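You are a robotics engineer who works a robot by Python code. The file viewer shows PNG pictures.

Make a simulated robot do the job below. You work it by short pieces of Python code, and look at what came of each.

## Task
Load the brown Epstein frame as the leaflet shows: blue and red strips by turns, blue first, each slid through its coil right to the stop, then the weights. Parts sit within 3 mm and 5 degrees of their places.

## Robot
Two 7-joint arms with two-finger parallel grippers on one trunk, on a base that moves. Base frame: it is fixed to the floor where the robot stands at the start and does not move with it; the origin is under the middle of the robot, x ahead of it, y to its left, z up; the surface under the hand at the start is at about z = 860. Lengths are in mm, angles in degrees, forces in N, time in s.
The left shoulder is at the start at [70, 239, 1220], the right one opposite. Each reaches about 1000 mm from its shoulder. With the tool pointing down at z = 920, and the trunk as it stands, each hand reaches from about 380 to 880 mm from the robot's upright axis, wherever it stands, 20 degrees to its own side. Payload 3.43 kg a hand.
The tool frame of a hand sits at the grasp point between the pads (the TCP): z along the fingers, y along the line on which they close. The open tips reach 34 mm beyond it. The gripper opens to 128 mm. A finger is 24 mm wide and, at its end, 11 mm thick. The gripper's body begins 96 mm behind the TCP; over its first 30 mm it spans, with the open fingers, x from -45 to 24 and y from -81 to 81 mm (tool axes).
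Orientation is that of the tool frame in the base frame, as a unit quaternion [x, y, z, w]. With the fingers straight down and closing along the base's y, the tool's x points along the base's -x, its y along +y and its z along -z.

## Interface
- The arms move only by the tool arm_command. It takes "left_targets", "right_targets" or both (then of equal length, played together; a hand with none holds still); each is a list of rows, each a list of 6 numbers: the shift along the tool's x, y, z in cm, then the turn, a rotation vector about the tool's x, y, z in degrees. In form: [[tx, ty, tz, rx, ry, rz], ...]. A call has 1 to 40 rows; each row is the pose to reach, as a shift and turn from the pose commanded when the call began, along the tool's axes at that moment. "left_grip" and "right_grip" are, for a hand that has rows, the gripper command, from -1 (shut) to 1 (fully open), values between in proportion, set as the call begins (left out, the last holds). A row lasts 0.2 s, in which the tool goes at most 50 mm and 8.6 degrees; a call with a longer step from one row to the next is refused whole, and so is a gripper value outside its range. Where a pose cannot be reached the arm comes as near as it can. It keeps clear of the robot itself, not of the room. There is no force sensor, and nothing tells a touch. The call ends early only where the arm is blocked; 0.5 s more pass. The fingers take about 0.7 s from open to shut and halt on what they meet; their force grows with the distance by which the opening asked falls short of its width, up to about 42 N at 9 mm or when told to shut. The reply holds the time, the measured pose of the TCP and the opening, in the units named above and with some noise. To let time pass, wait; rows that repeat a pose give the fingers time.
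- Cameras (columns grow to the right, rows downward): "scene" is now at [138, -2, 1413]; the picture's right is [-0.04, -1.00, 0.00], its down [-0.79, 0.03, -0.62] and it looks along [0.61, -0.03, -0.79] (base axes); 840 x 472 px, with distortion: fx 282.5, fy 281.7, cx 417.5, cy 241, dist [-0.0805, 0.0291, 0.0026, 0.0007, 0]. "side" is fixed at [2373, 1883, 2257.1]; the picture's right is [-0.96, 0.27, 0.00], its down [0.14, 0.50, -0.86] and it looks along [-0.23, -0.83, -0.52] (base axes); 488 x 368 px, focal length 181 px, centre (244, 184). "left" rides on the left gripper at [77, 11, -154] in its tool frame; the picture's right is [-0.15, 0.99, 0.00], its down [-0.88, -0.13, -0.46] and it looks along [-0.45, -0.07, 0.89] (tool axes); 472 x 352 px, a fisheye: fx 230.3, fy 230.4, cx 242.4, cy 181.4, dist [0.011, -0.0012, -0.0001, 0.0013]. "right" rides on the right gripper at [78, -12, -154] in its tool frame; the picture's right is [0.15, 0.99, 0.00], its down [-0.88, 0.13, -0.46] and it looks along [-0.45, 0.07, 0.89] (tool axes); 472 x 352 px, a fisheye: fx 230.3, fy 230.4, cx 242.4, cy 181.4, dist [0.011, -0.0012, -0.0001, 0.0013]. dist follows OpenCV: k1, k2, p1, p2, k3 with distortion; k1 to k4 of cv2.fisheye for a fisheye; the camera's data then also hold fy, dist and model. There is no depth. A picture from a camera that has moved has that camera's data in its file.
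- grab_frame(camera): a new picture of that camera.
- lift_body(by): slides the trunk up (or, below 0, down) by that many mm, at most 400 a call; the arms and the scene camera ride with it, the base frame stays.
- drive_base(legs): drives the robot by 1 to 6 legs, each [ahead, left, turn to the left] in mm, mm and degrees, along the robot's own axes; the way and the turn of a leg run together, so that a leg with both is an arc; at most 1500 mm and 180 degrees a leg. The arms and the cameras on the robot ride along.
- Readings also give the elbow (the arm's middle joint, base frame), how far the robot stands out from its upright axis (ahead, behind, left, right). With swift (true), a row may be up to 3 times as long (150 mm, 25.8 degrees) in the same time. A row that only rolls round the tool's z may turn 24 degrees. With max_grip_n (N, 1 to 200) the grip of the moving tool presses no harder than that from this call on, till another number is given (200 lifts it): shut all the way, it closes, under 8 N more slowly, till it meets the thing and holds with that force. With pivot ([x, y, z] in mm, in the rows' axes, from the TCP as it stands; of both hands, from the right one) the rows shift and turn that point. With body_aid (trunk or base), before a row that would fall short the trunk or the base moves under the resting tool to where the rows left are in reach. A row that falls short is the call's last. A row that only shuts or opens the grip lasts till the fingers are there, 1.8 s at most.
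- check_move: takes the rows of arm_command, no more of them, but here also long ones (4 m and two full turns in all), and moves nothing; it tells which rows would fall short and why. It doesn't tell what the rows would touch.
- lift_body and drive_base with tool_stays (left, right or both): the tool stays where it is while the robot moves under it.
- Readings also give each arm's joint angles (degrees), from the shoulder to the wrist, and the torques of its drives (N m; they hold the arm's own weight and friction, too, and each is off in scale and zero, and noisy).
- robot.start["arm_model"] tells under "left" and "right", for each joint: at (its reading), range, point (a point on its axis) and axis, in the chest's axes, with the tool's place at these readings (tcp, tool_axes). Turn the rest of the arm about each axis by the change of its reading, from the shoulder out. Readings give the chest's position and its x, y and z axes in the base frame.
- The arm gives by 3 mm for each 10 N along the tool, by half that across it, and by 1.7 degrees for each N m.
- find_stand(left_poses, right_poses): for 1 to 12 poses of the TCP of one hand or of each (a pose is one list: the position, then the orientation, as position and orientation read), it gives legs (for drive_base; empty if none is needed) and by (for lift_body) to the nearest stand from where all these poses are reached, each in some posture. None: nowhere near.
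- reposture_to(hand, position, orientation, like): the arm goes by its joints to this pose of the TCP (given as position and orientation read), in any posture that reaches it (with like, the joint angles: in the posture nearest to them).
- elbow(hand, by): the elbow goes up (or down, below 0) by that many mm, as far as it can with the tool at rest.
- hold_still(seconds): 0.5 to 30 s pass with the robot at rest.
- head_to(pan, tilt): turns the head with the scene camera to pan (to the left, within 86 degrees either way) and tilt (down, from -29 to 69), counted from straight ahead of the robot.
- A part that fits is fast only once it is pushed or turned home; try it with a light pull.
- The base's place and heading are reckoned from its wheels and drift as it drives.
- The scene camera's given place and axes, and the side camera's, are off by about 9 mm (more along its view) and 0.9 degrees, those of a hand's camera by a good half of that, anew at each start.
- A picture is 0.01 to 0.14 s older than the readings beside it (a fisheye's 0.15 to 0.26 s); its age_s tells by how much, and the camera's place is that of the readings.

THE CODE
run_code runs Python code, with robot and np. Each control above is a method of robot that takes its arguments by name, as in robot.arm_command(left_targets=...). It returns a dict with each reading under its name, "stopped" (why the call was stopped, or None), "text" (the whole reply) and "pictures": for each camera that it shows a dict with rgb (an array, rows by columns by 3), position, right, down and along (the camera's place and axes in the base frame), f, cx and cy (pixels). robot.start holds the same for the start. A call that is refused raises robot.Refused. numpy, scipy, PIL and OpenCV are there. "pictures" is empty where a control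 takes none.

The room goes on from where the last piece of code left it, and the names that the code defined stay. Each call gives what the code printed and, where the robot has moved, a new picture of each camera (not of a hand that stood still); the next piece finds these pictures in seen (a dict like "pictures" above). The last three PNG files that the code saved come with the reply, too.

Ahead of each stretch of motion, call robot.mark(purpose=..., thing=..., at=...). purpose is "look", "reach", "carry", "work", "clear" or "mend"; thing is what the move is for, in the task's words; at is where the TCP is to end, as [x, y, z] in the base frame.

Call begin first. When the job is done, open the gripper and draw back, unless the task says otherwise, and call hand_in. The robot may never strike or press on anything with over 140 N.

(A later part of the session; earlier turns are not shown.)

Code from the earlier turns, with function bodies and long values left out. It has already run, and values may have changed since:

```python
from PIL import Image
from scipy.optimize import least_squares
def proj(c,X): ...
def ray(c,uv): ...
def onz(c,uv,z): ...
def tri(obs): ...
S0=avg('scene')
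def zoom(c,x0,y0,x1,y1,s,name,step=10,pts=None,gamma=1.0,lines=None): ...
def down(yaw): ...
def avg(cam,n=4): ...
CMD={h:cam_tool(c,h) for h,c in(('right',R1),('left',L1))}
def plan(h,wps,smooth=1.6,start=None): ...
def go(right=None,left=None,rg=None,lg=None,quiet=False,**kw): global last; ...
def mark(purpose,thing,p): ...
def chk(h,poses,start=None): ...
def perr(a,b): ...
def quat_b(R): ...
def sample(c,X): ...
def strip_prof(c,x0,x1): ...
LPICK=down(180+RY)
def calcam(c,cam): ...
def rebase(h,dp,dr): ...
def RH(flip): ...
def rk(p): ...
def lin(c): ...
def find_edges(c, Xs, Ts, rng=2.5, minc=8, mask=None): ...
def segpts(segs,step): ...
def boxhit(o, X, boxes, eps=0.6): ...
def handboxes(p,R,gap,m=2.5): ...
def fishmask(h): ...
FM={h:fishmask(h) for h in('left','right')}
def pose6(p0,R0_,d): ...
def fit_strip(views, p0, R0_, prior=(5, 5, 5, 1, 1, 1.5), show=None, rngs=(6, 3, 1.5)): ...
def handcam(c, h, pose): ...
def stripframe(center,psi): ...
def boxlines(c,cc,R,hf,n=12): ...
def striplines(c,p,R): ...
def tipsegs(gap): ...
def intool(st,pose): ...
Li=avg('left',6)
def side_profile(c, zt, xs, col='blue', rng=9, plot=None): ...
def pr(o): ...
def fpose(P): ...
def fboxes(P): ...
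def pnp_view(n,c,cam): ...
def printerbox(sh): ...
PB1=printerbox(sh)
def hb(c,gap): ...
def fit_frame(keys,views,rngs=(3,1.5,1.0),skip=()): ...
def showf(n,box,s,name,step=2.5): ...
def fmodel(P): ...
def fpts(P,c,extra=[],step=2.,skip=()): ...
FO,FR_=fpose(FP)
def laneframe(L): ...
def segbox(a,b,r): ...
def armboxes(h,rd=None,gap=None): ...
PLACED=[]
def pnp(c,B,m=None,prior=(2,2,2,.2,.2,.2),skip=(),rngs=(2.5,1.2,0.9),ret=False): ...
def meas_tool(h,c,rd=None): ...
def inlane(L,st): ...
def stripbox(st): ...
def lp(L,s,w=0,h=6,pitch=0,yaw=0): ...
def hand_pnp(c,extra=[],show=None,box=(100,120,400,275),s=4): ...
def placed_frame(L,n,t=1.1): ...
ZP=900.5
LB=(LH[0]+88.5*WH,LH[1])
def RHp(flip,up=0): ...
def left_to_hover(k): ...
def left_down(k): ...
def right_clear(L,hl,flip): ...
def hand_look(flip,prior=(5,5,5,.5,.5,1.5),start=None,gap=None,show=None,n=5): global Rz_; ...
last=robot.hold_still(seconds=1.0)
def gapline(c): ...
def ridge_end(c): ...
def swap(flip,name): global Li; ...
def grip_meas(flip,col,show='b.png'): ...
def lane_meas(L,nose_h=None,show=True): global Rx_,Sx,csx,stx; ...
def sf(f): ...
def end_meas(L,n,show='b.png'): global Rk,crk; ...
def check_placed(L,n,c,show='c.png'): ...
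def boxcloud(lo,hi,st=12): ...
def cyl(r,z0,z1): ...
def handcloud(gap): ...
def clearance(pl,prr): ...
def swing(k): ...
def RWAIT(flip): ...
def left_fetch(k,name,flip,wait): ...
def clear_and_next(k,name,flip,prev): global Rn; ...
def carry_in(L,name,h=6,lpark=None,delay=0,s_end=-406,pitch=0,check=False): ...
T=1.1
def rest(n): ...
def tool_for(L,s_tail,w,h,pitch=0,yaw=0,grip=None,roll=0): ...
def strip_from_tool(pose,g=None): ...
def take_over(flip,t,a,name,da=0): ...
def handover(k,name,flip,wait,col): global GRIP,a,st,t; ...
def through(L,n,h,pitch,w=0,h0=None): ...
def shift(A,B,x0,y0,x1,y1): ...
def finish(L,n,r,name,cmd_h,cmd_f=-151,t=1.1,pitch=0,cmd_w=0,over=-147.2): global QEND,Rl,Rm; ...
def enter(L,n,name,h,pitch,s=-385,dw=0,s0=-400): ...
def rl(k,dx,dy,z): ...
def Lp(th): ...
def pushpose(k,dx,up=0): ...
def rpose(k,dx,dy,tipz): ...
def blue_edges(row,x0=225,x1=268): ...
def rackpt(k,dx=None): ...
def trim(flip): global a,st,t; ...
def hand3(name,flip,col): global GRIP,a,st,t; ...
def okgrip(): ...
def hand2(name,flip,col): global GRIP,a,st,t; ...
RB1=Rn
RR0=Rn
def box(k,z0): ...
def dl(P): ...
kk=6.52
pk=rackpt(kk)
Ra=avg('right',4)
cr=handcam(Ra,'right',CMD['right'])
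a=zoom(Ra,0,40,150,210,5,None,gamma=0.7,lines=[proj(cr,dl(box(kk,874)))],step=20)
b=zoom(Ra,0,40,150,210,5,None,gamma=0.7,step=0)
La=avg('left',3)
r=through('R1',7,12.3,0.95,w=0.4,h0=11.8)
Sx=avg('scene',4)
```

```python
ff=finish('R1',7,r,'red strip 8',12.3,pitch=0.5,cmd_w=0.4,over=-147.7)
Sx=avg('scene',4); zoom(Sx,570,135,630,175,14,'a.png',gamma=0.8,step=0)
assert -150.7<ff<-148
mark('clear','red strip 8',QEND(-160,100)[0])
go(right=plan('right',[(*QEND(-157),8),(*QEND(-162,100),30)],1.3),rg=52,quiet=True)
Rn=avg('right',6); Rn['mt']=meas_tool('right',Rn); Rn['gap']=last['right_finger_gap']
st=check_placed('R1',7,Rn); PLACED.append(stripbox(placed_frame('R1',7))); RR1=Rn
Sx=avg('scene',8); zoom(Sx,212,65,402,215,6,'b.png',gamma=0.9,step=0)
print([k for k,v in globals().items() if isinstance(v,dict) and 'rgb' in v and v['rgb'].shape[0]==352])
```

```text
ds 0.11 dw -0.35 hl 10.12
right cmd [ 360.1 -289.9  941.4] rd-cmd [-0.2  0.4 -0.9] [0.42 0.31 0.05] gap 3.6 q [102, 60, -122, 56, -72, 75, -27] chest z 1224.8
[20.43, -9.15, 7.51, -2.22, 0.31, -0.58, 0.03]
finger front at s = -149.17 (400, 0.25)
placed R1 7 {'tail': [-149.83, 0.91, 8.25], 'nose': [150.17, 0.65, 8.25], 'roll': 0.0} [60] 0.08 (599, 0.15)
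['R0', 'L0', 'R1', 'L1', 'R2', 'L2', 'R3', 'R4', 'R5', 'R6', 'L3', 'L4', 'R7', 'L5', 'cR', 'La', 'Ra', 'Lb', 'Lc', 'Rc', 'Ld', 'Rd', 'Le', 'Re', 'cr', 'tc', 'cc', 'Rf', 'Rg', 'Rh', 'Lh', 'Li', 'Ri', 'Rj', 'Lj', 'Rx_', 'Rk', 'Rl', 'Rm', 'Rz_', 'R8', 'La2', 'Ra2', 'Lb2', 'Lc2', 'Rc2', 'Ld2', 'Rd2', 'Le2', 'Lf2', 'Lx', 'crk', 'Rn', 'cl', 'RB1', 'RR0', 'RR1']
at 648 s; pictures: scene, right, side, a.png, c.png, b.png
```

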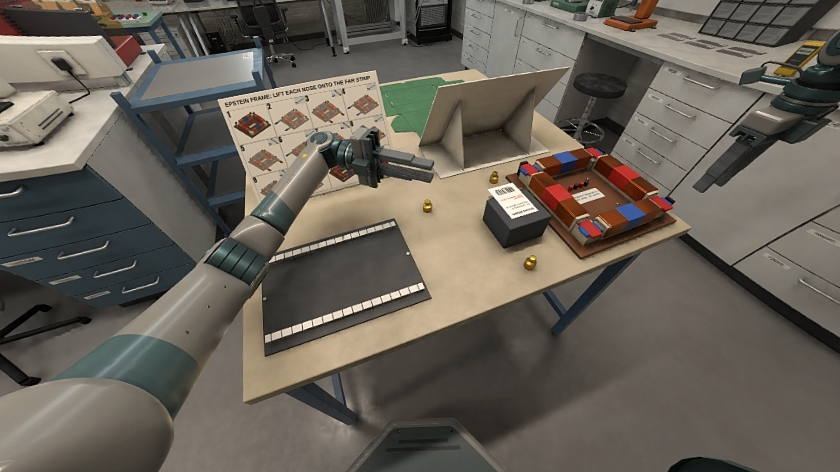

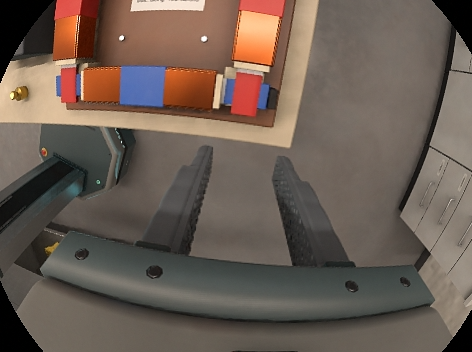

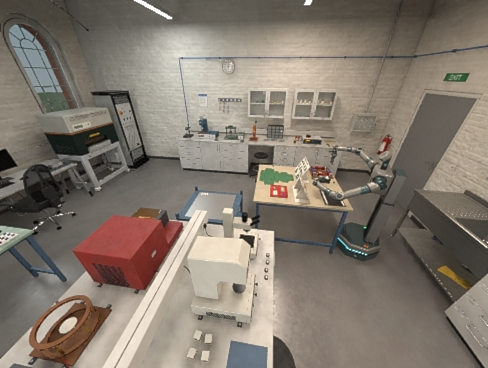

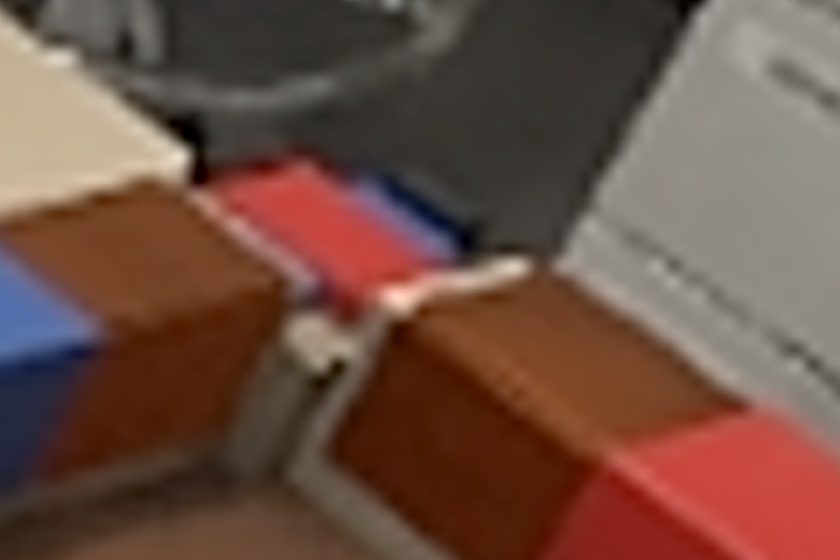

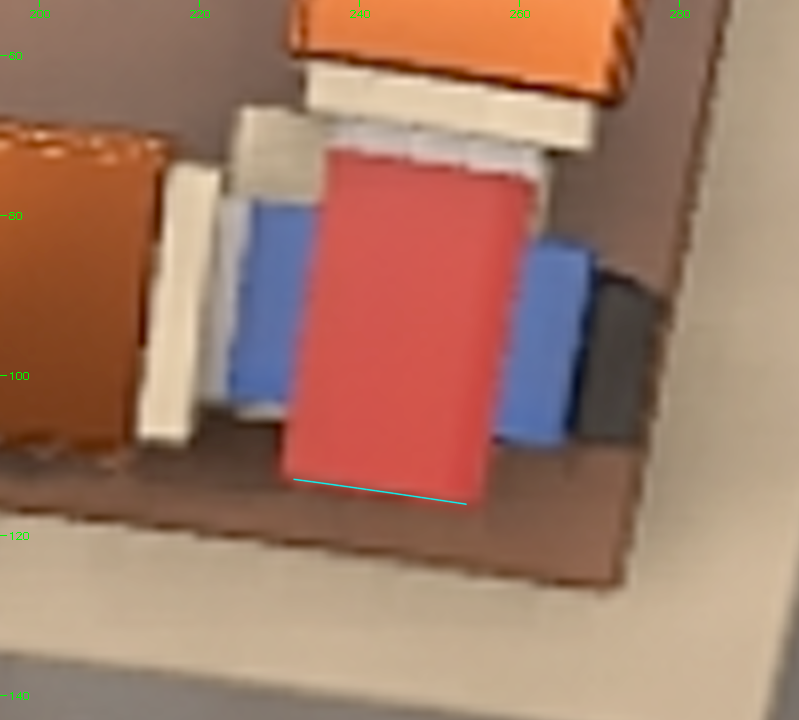

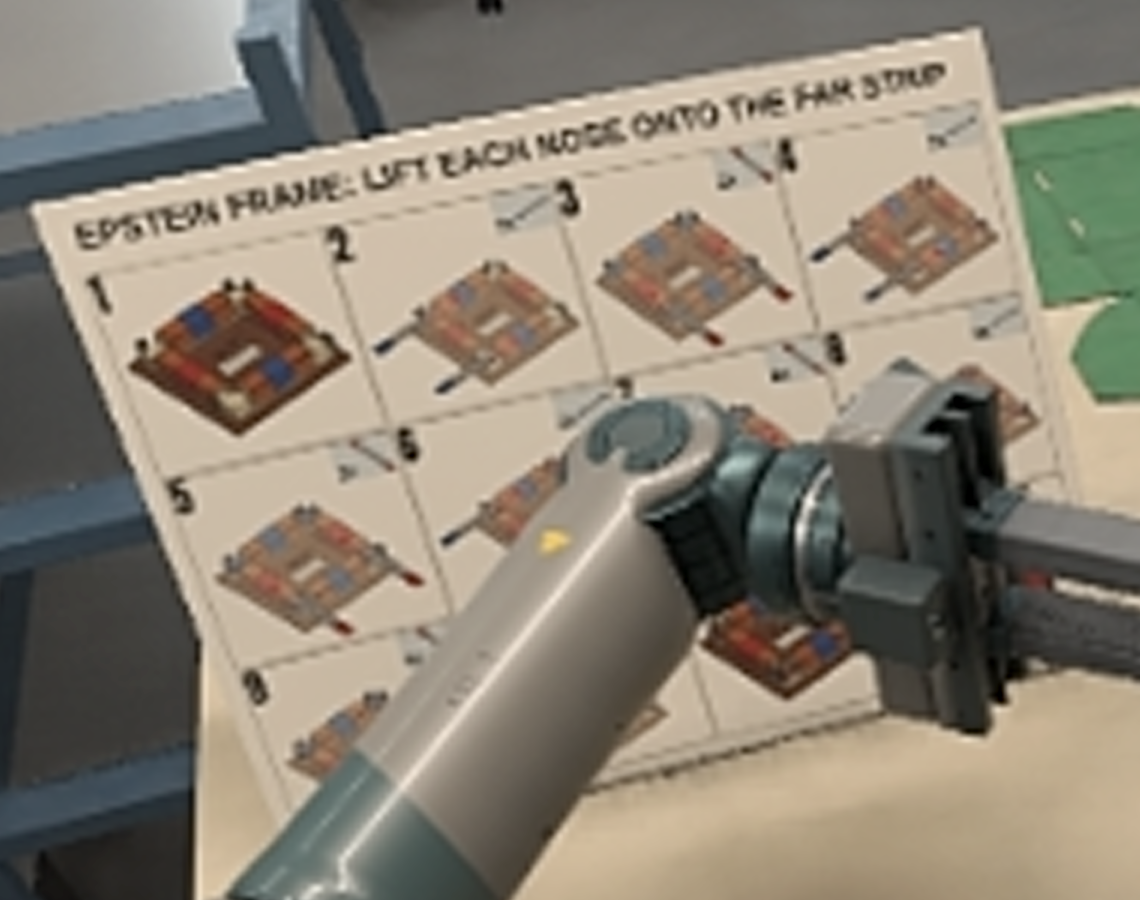

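```python
ims=[]
for c,P in [(RR0,(376.8,133.7,877)),(RR1,(376.8,133.7,877)),(RB1,(682.9,55.8,877))]:
    cr=handcam(c,'right',c['mt']); u=proj(cr,np.array(P)); print(u)
    x,y=int(u[0]),int(u[1]); x=max(x,22)
    ims.append(zoom(c,x-22,y-22,x+22,y+22,10,None,gamma=0.9,step=10))
cl=handcam(Li,'left',LB); u=proj(cl,np.array((637.2,292,877))); x,y=int(u[0]),int(u[1]); ims.append(zoom(Li,x-22,y-22,x+22,y+22,10,None,gamma=0.9,step=10))
Image.fromarray(np.hstack(ims)).save('a.png')
print({k:v for k,v in last.items() if k not in('pictures','text')})
```

```text
[124.39954089  88.08051435]
[16.66222753 92.46447818]
[277.81764991 101.57527391]
{'stopped': None, 'clock': 647.7, 'left_position': [677.2, 59.6, 1044.5], 'left_orientation': [0.599, -0.378, -0.375, 0.597], 'left_finger_gap': 22.1, 'left_joint angles': [54.5, 16.1, -40.1, 62.6, -49.7, 86.2, 11.4], 'left_joint torques': [35.26, 2.79, 5.29, 8.12, 1.07, -0.27, 0.04], 'left_elbow': [743.6, 467.9, 1004.2], 'right_position': [196.3, -407.7, 1041.3], 'right_orientation': [0.979, -0.204, 0.003, -0.002], 'right_finger_gap': 52.4, 'right_joint angles': [113.4, 62.3, -122.5, 59.2, -74.7, 85.3, -26.1], 'right_joint torques': [19.34, -11.43, 6.96, -1.53, -0.1, -0.08, 0.06], 'right_elbow': [-4.0, -128.1, 1297.4], "right joints allow a turn about the tool's z of": [200.0, -140.0], 'trunk travel left (down, up)': [-707.0, 233.0], 'robot x, y, heading': [205.2, 512.0, -43.0], 'stands out': [812.0, 299.0, 422.0, 748.0], 'chest position': [204.8, 503.6, 1224.6], 'chest axes': [[0.7336, -0.6796, -0.0044], [0.6796, 0.7336, 0.0017], [0.0021, -0.0043, 1.0]], 'head pan, tilt': [-2.6, 51.8]}
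at 648 s; pictures: a.png
```

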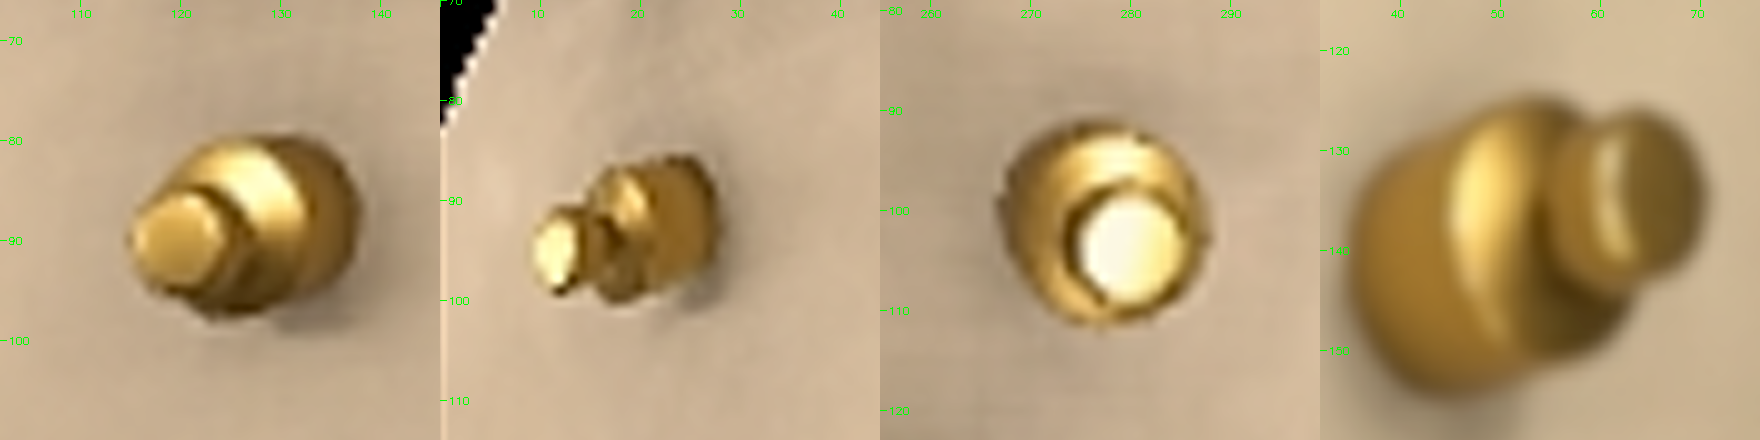

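```python
from scipy.ndimage import binary_fill_holes,gaussian_filter,binary_erosion,binary_dilation
from scipy.spatial import ConvexHull
TH=np.linspace(0,2*np.pi,48,endpoint=False); CIR=np.c_[np.cos(TH),np.sin(TH),0*TH]
def wrings(p,R,s):
    r1,h1,h2,r2,h3,h4=s
    ring=lambda r,h: p+(CIR*r+[0,0,h])@R.T
    return [np.vstack([ring(r1,0),ring(r1,h1),ring(r2*0.7,h2)]),np.vstack([ring(r2*.6,h2),ring(r2*.6,h3)]),np.vstack([ring(r2,h3),ring(r2,h4-1),ring(r2-1,h4)])]
def whulls(c,p,R,s):
    o=[]
    for X in wrings(p,R,s):
        u=proj(c,X); o.append(u[ConvexHull(u).vertices])
    return o
def wsd(c,p,R,s,G):
    # signed distance (px) of the grid points G to the outline, negative inside
    D=[]
    for H in whulls(c,p,R,s):
        e=np.roll(H,-1,0)-H; n=np.c_[e[:,1],-e[:,0]]; n/=np.linalg.norm(n,axis=1)[:,None]+1e-12
        D.append((G@n.T-(H*n).sum(1)).max(1))
    return np.min(D,0)
def brass(c,box):
    x0,y0,x1,y1=box; g=c['rgb'][y0:y1,x0:x1].astype(float)
    sat=(g[...,1]-g[...,2])/(g[...,1]+12); bg=np.median(np.r_[sat[0],sat[-1],sat[:,0],sat[:,-1]])
    m=np.clip((sat-bg)/(0.56-bg),0,1); f=binary_erosion(binary_fill_holes(binary_dilation(m>0.45)),iterations=2); m[f]=1
    return m
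def wview(c,p,R,s,B=(),pad=6):
    u=np.vstack(whulls(c,p,R,s)); lo=np.maximum(np.floor(u.min(0))-pad,0).astype(int); hi=np.minimum(np.ceil(u.max(0))+pad,c['rgb'].shape[1::-1]).astype(int)
    box=(*lo,*hi); m=brass(c,box); gx,gy=np.meshgrid(np.arange(lo[0],hi[0]),np.arange(lo[1],hi[1])); G=np.c_[gx.ravel(),gy.ravel()].astype(float)
    ok=c['rgb'][lo[1]:hi[1],lo[0]:hi[0]].max(2).ravel()>14
    if len(B):
        d=ray(c,G); X=c['position']+d/np.linalg.norm(d,axis=1)[:,None]*(np.linalg.norm(p+R[:,2]*15-c['position'])); ok&=~boxhit(c['position'],X,B)
    return c,G[ok],m.ravel()[ok],box
def wres(v,p,R,s,sg=0.45): return 1/(1+np.exp(np.clip(wsd(v[0],p,R,s,v[1])/sg,-30,30)))-v[2]
def wshow(v,p,R,s,k=None):
    b=v[3]; k=k or 420/(b[3]-b[1]); im=zoom(v[0],*b,k,None,step=0,gamma=0.9,lines=[np.vstack([H,H[:1]]) for H in whulls(v[0],p,R,s)]); o=np.zeros((424,im.shape[1],3),np.uint8); o[:im.shape[0]]=im[:424]; return o
I3=np.eye(3); WS=np.array([12,20,25,7,28,35.])
def frcam(c):
    cr=handcam(c,'right',c['mt']); return pnp(cr,handboxes(*c['mt'],c['gap'],2)+PB1+PLACED,FM['right'],prior=(1.2,1.2,1.2,.15,.15,.15),rngs=(4,2,1.2))
cs=pnp(calcam(Sx,'scene'),armboxes('right')+armboxes('left')+PB1+PLACED)
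cams=[(frcam(RR0),0),(frcam(RR1),0),(frcam(RB1),2),(handcam(Li,'left',LB),1),(cs,0),(cs,1),(cs,2)]
WP=np.array([[376.8,133.7],[637.2,292],[682.9,55.8]]); zt=859.
for it in range(2):
    V=[(wview(c,np.r_[WP[i],zt],I3,WS),i) for c,i in cams]
    f=lambda x: np.concatenate([wres(v,np.r_[x[2*i:2*i+2],x[6]],I3,x[7:]) for v,i in V]+[(x[7:]-[12,20,25,7,28,35])*0.1,[(x[6]-859)*.3]])
    sol=least_squares(f,np.r_[WP.ravel(),zt,WS],loss='soft_l1',f_scale=0.3); x=sol.x; WP=x[:6].reshape(3,2); zt=x[6]; WS=x[7:]
print(WP.round(1),round(zt,1),WS.round(1))
Image.fromarray(np.vstack([np.hstack([wshow(v,np.r_[WP[i],zt],I3,WS) for v,i in V[:4]])])).save('a.png')
Image.fromarray(np.vstack([np.hstack([wshow(v,np.r_[WP[i],zt],I3,WS) for v,i in V[4:]])])).save('b.png')
```

```text
[[376.8 133.5]
 [635.7 290.9]
 [684.3  55.9]] 857.2 [12.4 17.8 26.2  7.4 26.7 33.5]
at 648 s; pictures: a.png, b.png
```

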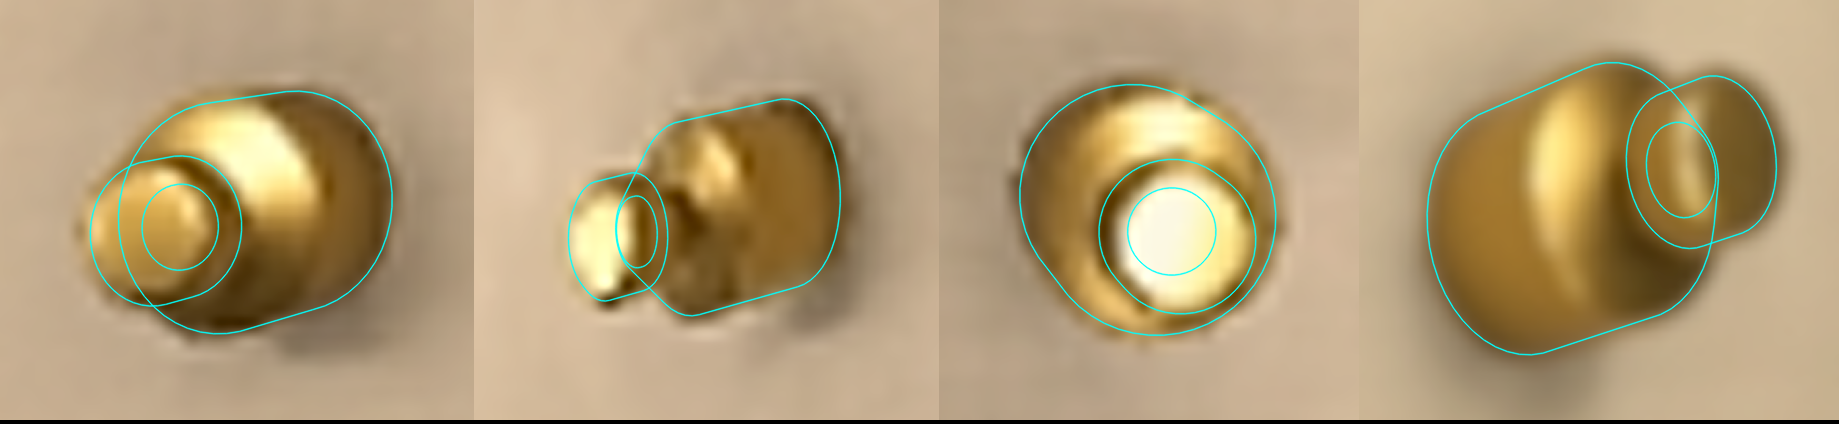

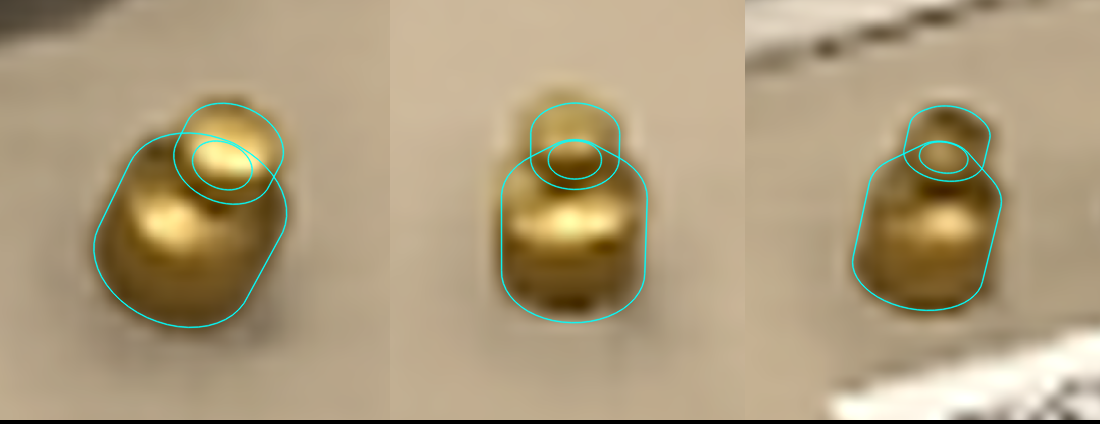

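```python
for nm in ['S0','S1','S2','S3','Sa','Sc','S4']:
    c=globals()[nm]; print(nm,np.round(c['position']),np.round(c['along'],2))
a=zoom(S0,0,0,840,472,1.5,'a.png',step=40); b=zoom(Sx,380,0,840,472,2.5,'b.png',step=20)
```

```text
S0 [ 138.   -2. 1413.] [ 0.61 -0.03 -0.79]
S1 [ 301.  413. 1413.] [ 0.43 -0.44 -0.79]
S2 [ 302.  414. 1411.] [ 0.43 -0.44 -0.79]
S3 [ 302.  412. 1412.] [ 0.43 -0.44 -0.79]
Sa [ 302.  413. 1420.] [ 0.43 -0.44 -0.79]
Sc [ 303.  413. 1415.] [ 0.43 -0.44 -0.79]
S4 [ 302.  412. 1416.] [ 0.43 -0.44 -0.79]
at 648 s; pictures: a.png, b.png
```

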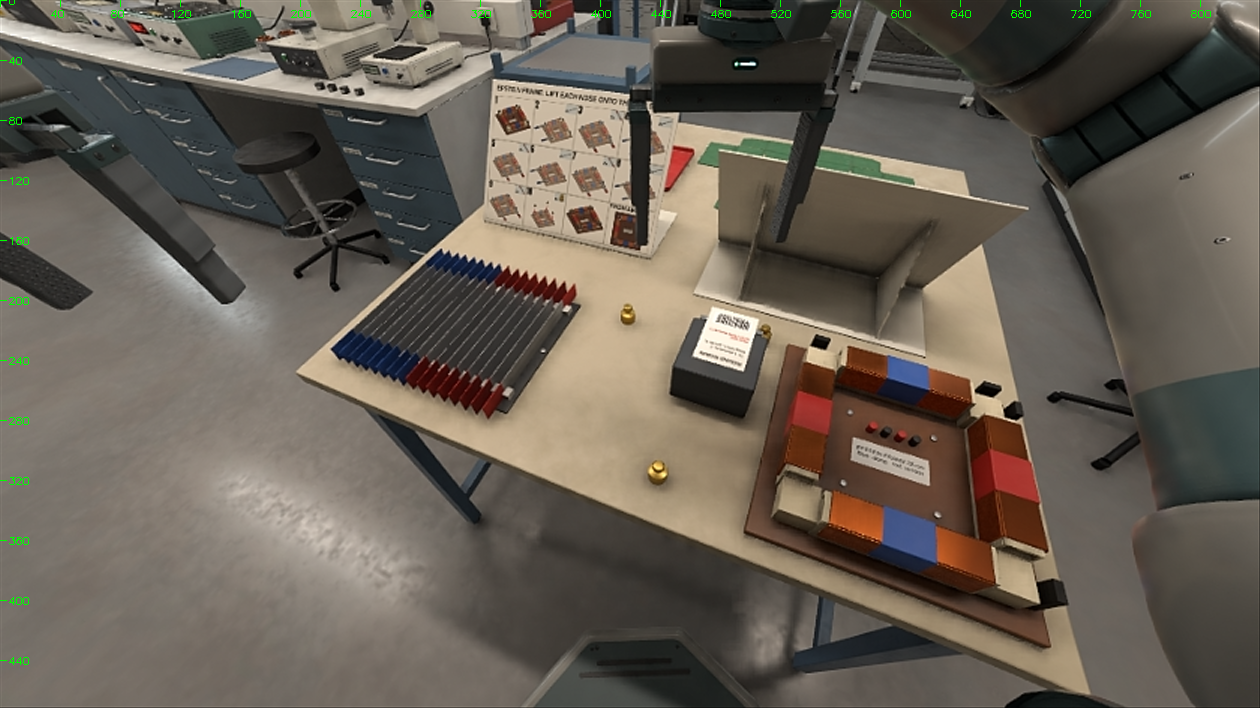

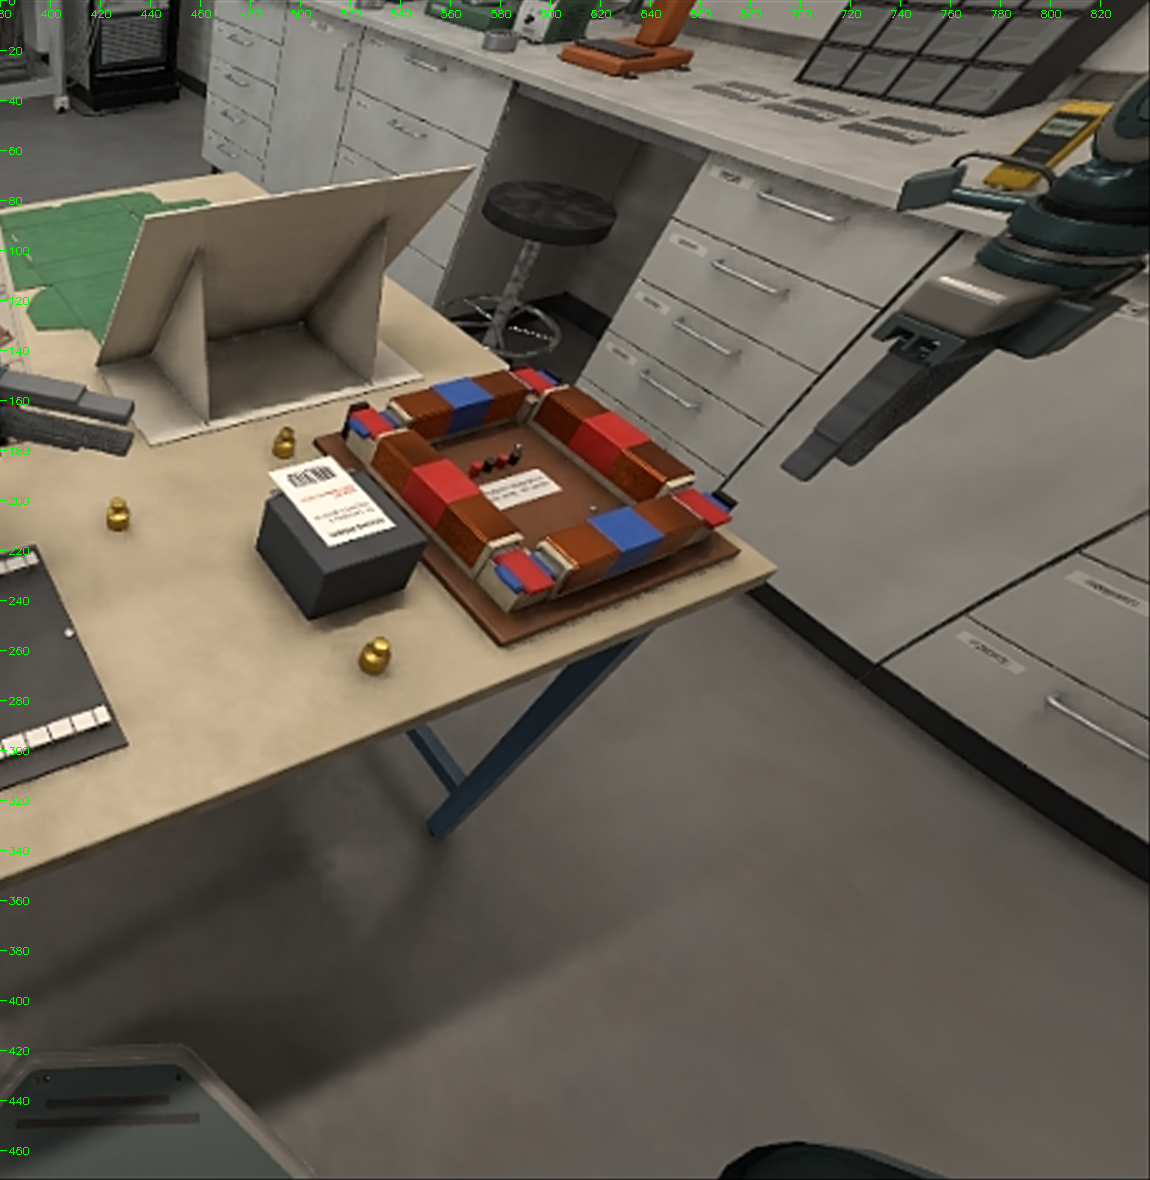

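```python
c0=calcam(S0,'scene')
print('stand top',tri([(c0,(479.3,100.7)),(cs,(438,86))]),tri([(c0,(685.3,138.7)),(cs,(570,66.8))]))
print('stand base',onz(cs,np.array([(380+150/2.5,443/2.5),(380+423/2.5,378/2.5),(380+98/2.5,365/2.5)]),862).round())
print('toe kick',onz(cs,np.array([(678,236.8),(760,297),(839,353)]),0).round())
print('cabinet front bottom (z=100)',onz(cs,np.array([(380+770/2.5,587/2.5),(380+1148/2.5,845/2.5)]),100).round())
print('worktop edge (z=900)',onz(cs,np.array([(380+515/2.5,80/2.5),(380+710/2.5,148/2.5),(380+960/2.5,228/2.5)]),900).round())
print('stool seat',[onz(cs,np.array([(600,82.)]),z).round() for z in (500,600,700)])
print('stool feet in S0',onz(c0,np.array([(1055/1.5,400/1.5),(1100/1.5,466/1.5),(1112/1.5,388/1.5)]),20).round())
print('table leg',onz(cs,np.array([(380+437/2.5,836/2.5)]),0).round())
sd=robot.grab_frame(camera='side')['pictures']['side']; zoom(sd,200,120,420,280,5,'a.png',step=20,gamma=0.9)
```

```text
stand top (array([ 813.06075982,  194.4831103 , 1109.06981561]), [array([ 0.3, -1.4]), array([0.2, 1.3])]) (array([ 829.14911914, -246.50984619, 1103.73472007]), [array([ 0.5, -0.9]), array([-0. ,  0.7])])
stand base [[ 751.  204.  862.]
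 [ 754. -207.  862.]
 [ 939.  204.  862.]]
toe kick [[  619. -1525.     0.]
 [  133. -1555.     0.]
 [ -169. -1543.     0.]]
cabinet front bottom (z=100) [[  573. -1458.   100.]
 [ -110. -1485.   100.]]
worktop edge (z=900) [[ 1798. -1286.   900.]
 [ 1234. -1309.   900.]
 [  772. -1316.   900.]]
stool seat [array([[ 1879., -1722.,   500.]]), array([[ 1686., -1478.,   600.]]), array([[ 1492., -1235.,   700.]])]
stool feet in S0 [[ 1640. -1169.    20.]
 [ 1367. -1254.    20.]
 [ 1801. -1400.    20.]]
table leg [[ 369. -318.    0.]]
at 648 s; pictures: a.png
```

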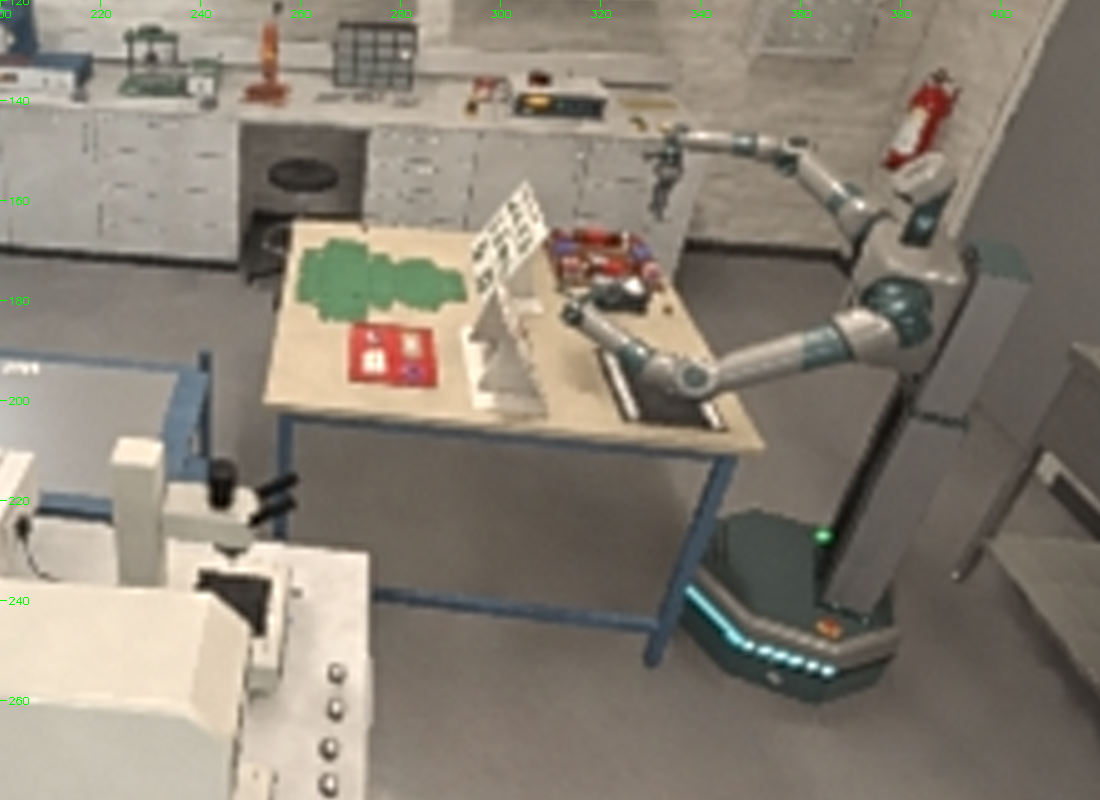

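```python
ZT=858.0; ZG=ZT+7.5+34
def corner(sx,sy,h=8*T): return FO+FR_@[125*sx,125*sy,h]
def wbox(p,R=I3): return (p+R@[0,0,17],R,np.array([14.5,14.5,19.]))
def wfit(cr,p,B=(),R=I3,s=None):
    s=WS if s is None else s; p=np.array(p,float)
    for pad in (12,5):
        v=wview(cr,p,R,s,B,pad)
        sol=least_squares(lambda d: wres(v,p+np.r_[d,0],R,s,1.2 if pad>6 else 0.45),[0,0],loss='soft_l1',f_scale=0.3,diff_step=None); p=p+np.r_[sol.x,0]
    return p,v
def wlook(p0,pnp_=True,show='a.png',zt=None):
    global Rw
    Rw=avg('right',5); mt=meas_tool('right',Rw)
    if pnp_:
        tt,cr,info=hand_pnp(Rw,[wbox(np.r_[p0[:2],ZT])])
        if info is None: tt=mt
    else: tt=(mt[0]+[0,0,-1.5],mt[1]); cr=handcam(Rw,'right',tt); info=None
    p,v=wfit(cr,np.r_[p0[:2],ZT if zt is None else zt],handboxes(*tt,last['right_finger_gap'],1))
    wt=tt[1].T@(p-tt[0]); print('weight at',p.round(1),'in tool',wt.round(1),'true-cmd',(tt[0]-CMD['right'][0]).round(1),info)
    if show: Image.fromarray(wshow(v,p,I3,WS)).save(show)
    return p,wt,tt
RW=down(-178.8)
LP2=(np.array([470,655,1070.]),LPICK)
p1=plan('right',[(np.r_[WP[0]+[0,-40],1015],RW,38),(np.r_[WP[0],ZG+75],RW,22),(np.r_[WP[0],ZG+42],RW,14)],1.8); l1=plan('left',[LP2],1.6)
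chk('right',p1); chk('left',l1)
mark('reach','first weight',np.r_[WP[0],ZG])
go(right=p1,left=l1,rg=44)
p,wt,tt=wlook(WP[0])
```

```text
every row is in reach
every row is in reach
right cmd [376.8 133.5 941.5] rd-cmd [ 0.7  1.4 -1.2] [ 0.27 -0.17 -0.29] gap 44.5 q [108, 48, -123, 120, -90, 67, 49] chest z 1230.1
left cmd [ 470.  655. 1070.] rd-cmd [-0.3 -2.2 -1.6] [ 0.14 -0.09 -0.19] gap 22.1 q [85, 54, -69, 134, -80, 104, 99] chest z 1230.1
weight at [376.4 133.9 858. ] in tool [-2.6  1.5 81.8] true-cmd [ 1.9  1.4 -1.7] (263, 0.19, [0.13, -1.61, 0.1, -0.01, -0.07, -0.16])
at 652 s; pictures: scene, right, left, side, a.png
```

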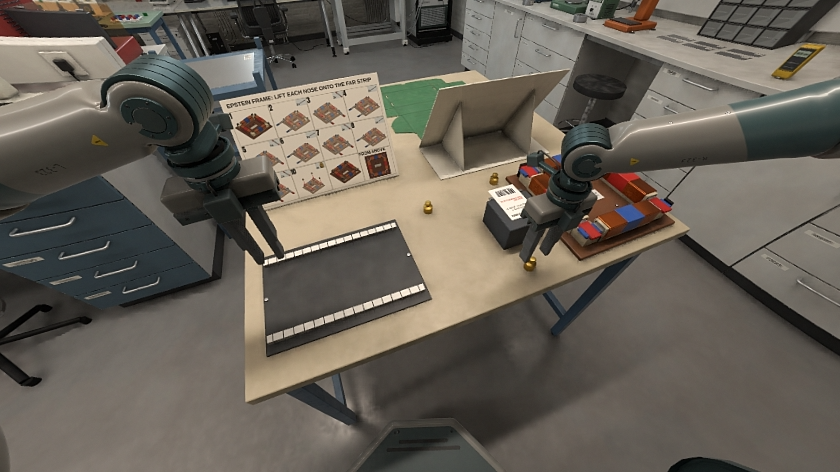

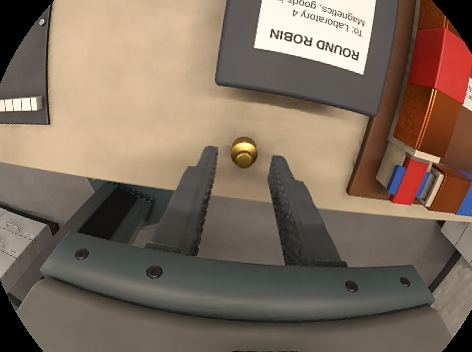

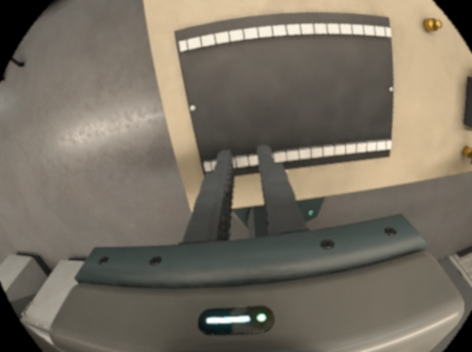

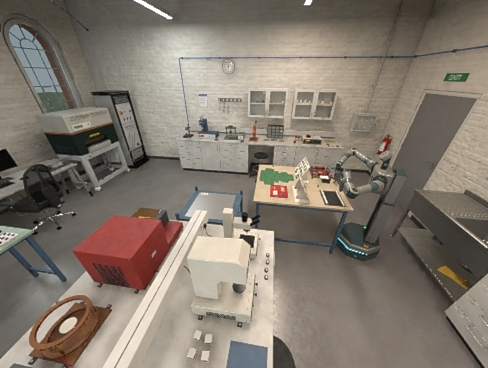

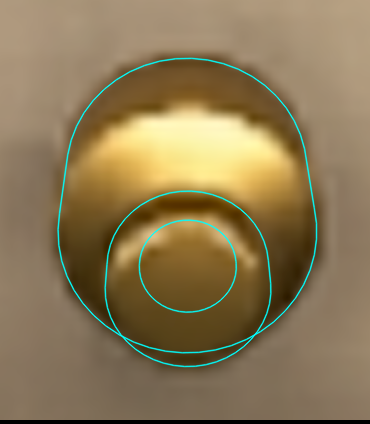

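```python
def wgrip(name,p,tt,pnp_=True):
    global WT
    c,R=CMD['right']; tgt=np.r_[p[:2],ZG]-(tt[0]-c)
    go(right=plan('right',[(tgt+[0,0,22],R,12),(tgt,R,9)],1.3),quiet=True)
    p,wt,tt=wlook(p,pnp_,None)
    assert abs(wt[0])<5 and abs(wt[1])<6 and 37<wt[2]<45.5
    go(right=[CMD['right']]*2,rg=0); assert 20<last['right_finger_gap']<28
    p,wt,tt=wlook(p,pnp_); WT=wt.copy(); WT[1]=np.clip(WT[1],-0.5,0.5)
    return p,wt,tt
p,wt,tt=wgrip('first weight',p,tt)
```

```text
weight at [376.8 134.1 858. ] in tool [-0.5 -0.1 43.1] true-cmd [ 2.7  1.2 -0.1] (152, 0.16, [-0.22, -0.77, -1.27, -0.12, 0.02, -0.03])
right cmd [374.5 132.5 901.2] rd-cmd [ 2.2  0.9 -0.6] [ 0.27 -0.17 -0.29] gap 24.7 q [104, 48, -124, 119, -94, 64, 50] chest z 1230.1
weight at [376.7 133.4 858. ] in tool [-0.5  0.2 41.3] true-cmd [ 2.6  0.9 -1.8] (145, 0.17, [0.31, -1.38, 0.32, -0.08, -0.04, -0.07])
at 655 s; pictures: scene, right, side, a.png
```

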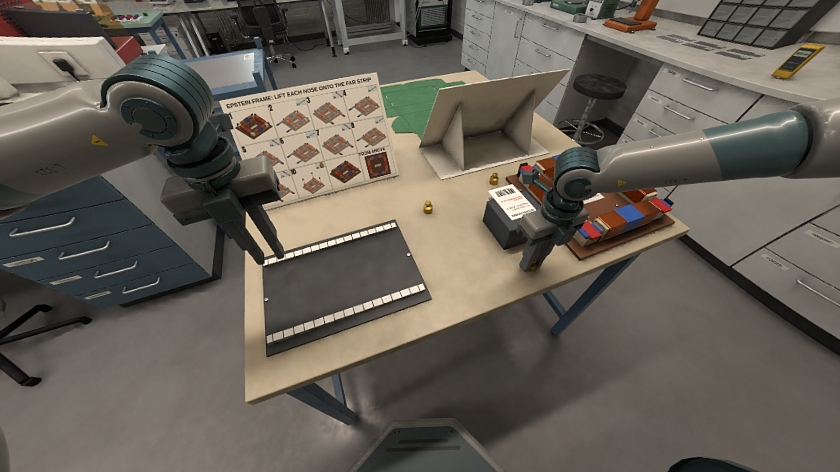

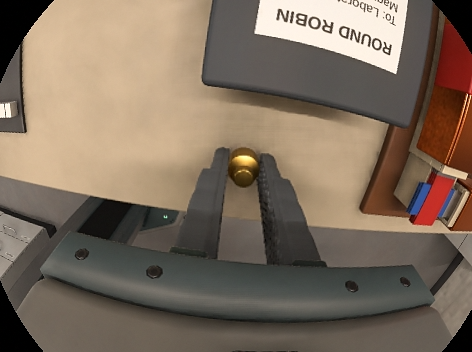

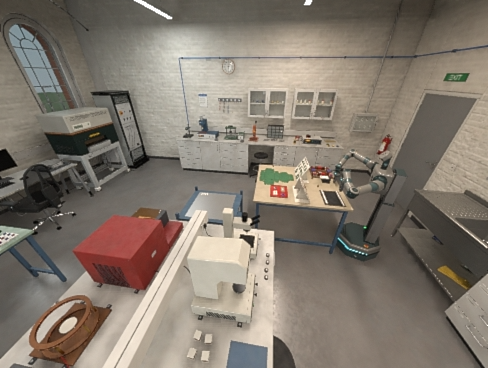

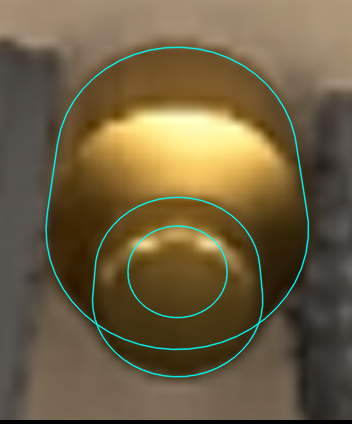

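```python
def wpose(cn,up,R,off): return corner(*cn)+[0,0,up]-R@WT-np.array(off),R
def wmeas(cn,show='b.png'):
    global Rw
    Rw=avg('right',5); c,R=CMD['right']
    tt,cr,info=hand_pnp(Rw,[wbox(c+R@WT)],show,(120,20,400,260),4)
    e=tt[0]+tt[1]@WT-corner(*cn); print('weight base - corner',e.round(2),'tilt',perr(tt,CMD['right'])[1],info); return e
def wcarry(cn,name,R,off,vias=(),up=6,zc=990):
    c,R0_=CMD['right']; P=wpose(cn,up,R,off)[0]
    pl=plan('right',[(c+[0,0,20],R0_,10),(np.r_[c[:2],zc],R0_,24)]+list(vias)+[(np.r_[P[:2],zc],R,34),(P+[0,0,16],R,14),(P,R,7)],1.7)
    chk('right',pl); mark('carry',name+', onto its corner',wpose(cn,0,R,off)[0]); go(right=pl)
    return wmeas(cn)
WT[2]=42.0
e=wcarry((-1,-1),'first weight',RW,(1.8,0.8,-2.5))
```

```text
every row is in reach
right cmd [ 396.1 -288.7  960.4] rd-cmd [ 0.6 -0.2 -2.9] [ 0.39 -0.15 -0.29] gap 24.7 q [100, 55, -120, 48, -71, 78, -29] chest z 1225.5
weight base - corner [ 2.23 -0.9   3.94] tilt [ 0.22 -0.3  -0.22] (454, 0.17, [-0.12, -3.24, -0.21, 0.12, 0.16, 0.06])
at 660 s; pictures: scene, right, side, b.png
```

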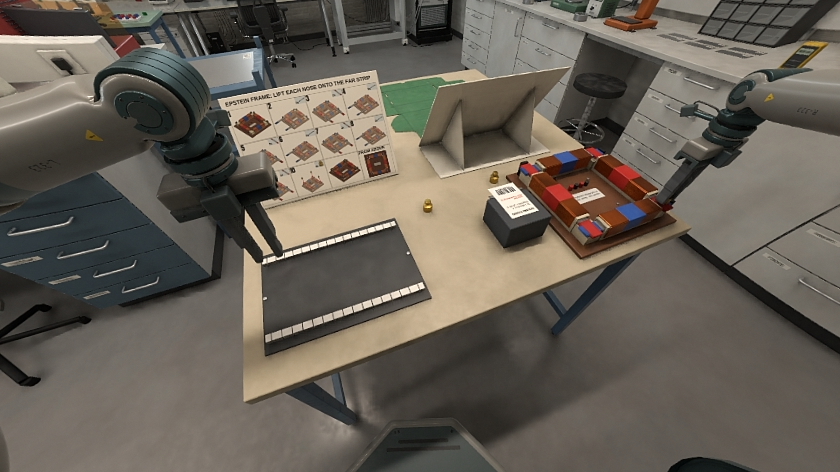

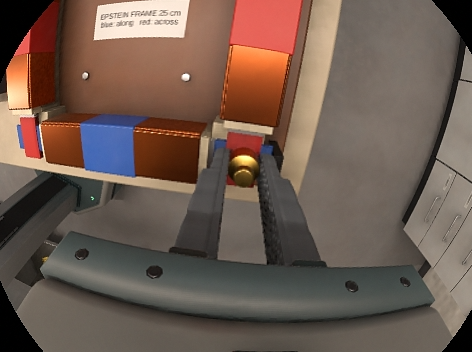

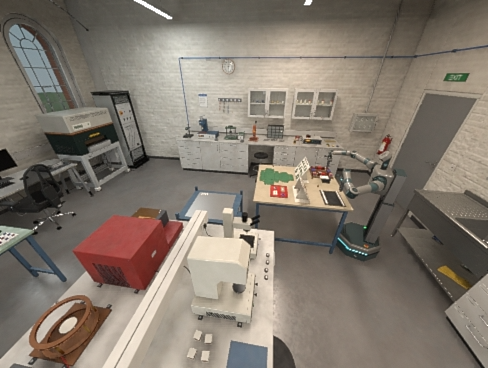

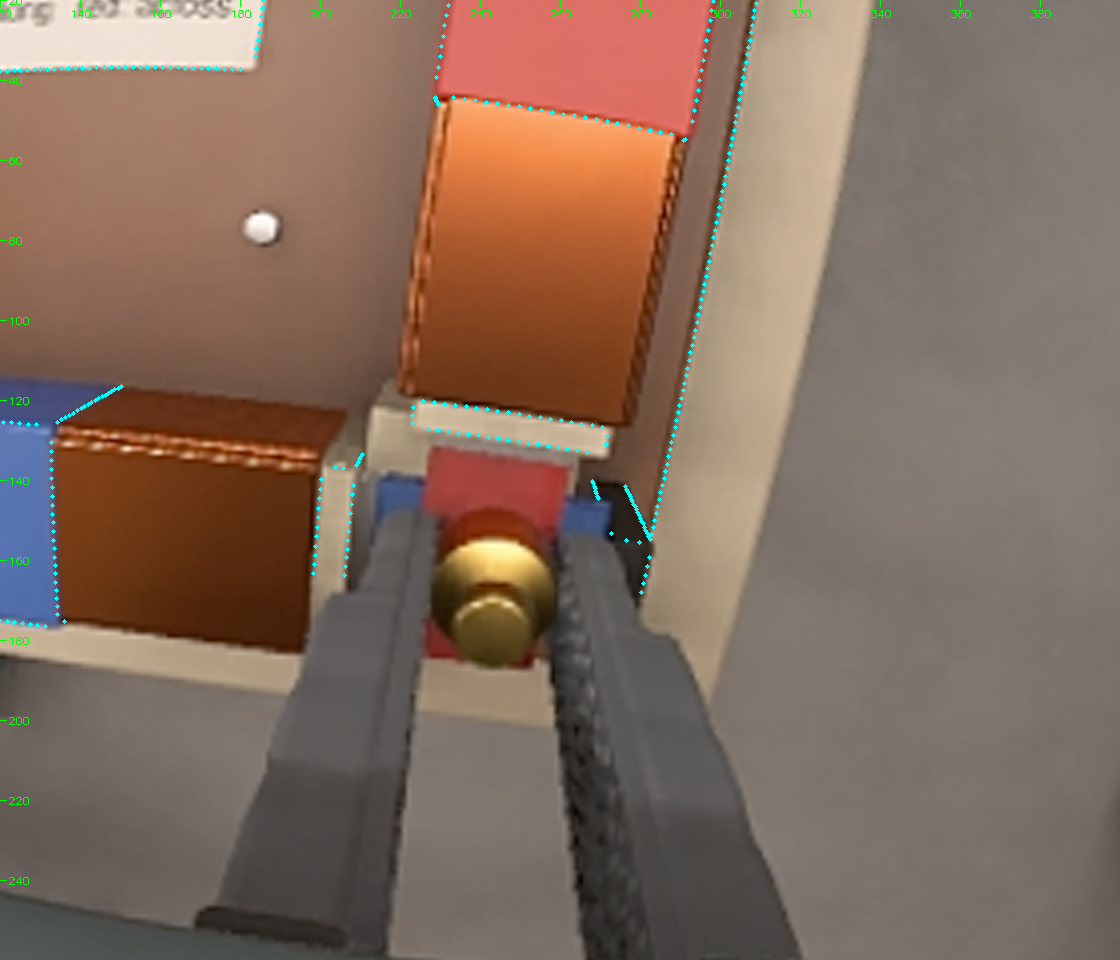

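```python
def wshift(d,sp=2):
    c,R=CMD['right']; go(right=plan('right',[(c+d,R,sp)],1),quiet=True)
def wset(cn,e):
    for i in range(3):
        if np.hypot(*e[:2])<1.0: break
        wshift(np.r_[-e[:2]*(1 if i==0 else 0.8),min(0,2.8-e[2])]); e=wmeas(cn)
    wshift(np.r_[-0.5*e[:2],-e[2]-1.3]); print(last['right_joint torques']); return wmeas(cn)
print(last['right_joint torques'])
e=wset((-1,-1),e)
```

```text
[23.25, -5.99, 6.07, -2.26, -0.09, -0.08, 0.05]
weight base - corner [-0.66 -0.88  2.81] tilt [ 0.16 -0.3  -0.28] (450, 0.16, [1.95, -2.88, 0.19, 0.1, 0.2, 0.07])
weight base - corner [-0.26  1.11  2.7 ] tilt [ 0.16 -0.25 -0.28] (439, 0.14, [1.9, -1.43, 0.29, 0.08, 0.11, 0.1])
weight base - corner [0.28 1.95 2.8 ] tilt [ 0.22 -0.33 -0.26] (443, 0.17, [-0.48, -2.92, 0.66, 0.09, 0.1, 0.04])
[22.02, -5.85, 6.38, -2.65, -0.04, -0.08, -0.02]
weight base - corner [-0.45  0.34  1.53] tilt [ 0.2  -0.35 -0.26] (448, 0.15, [0.64, -2.6, -1.2, 0.06, 0.12, 0.09])
at 664 s; pictures: scene, right, side, b.png
```

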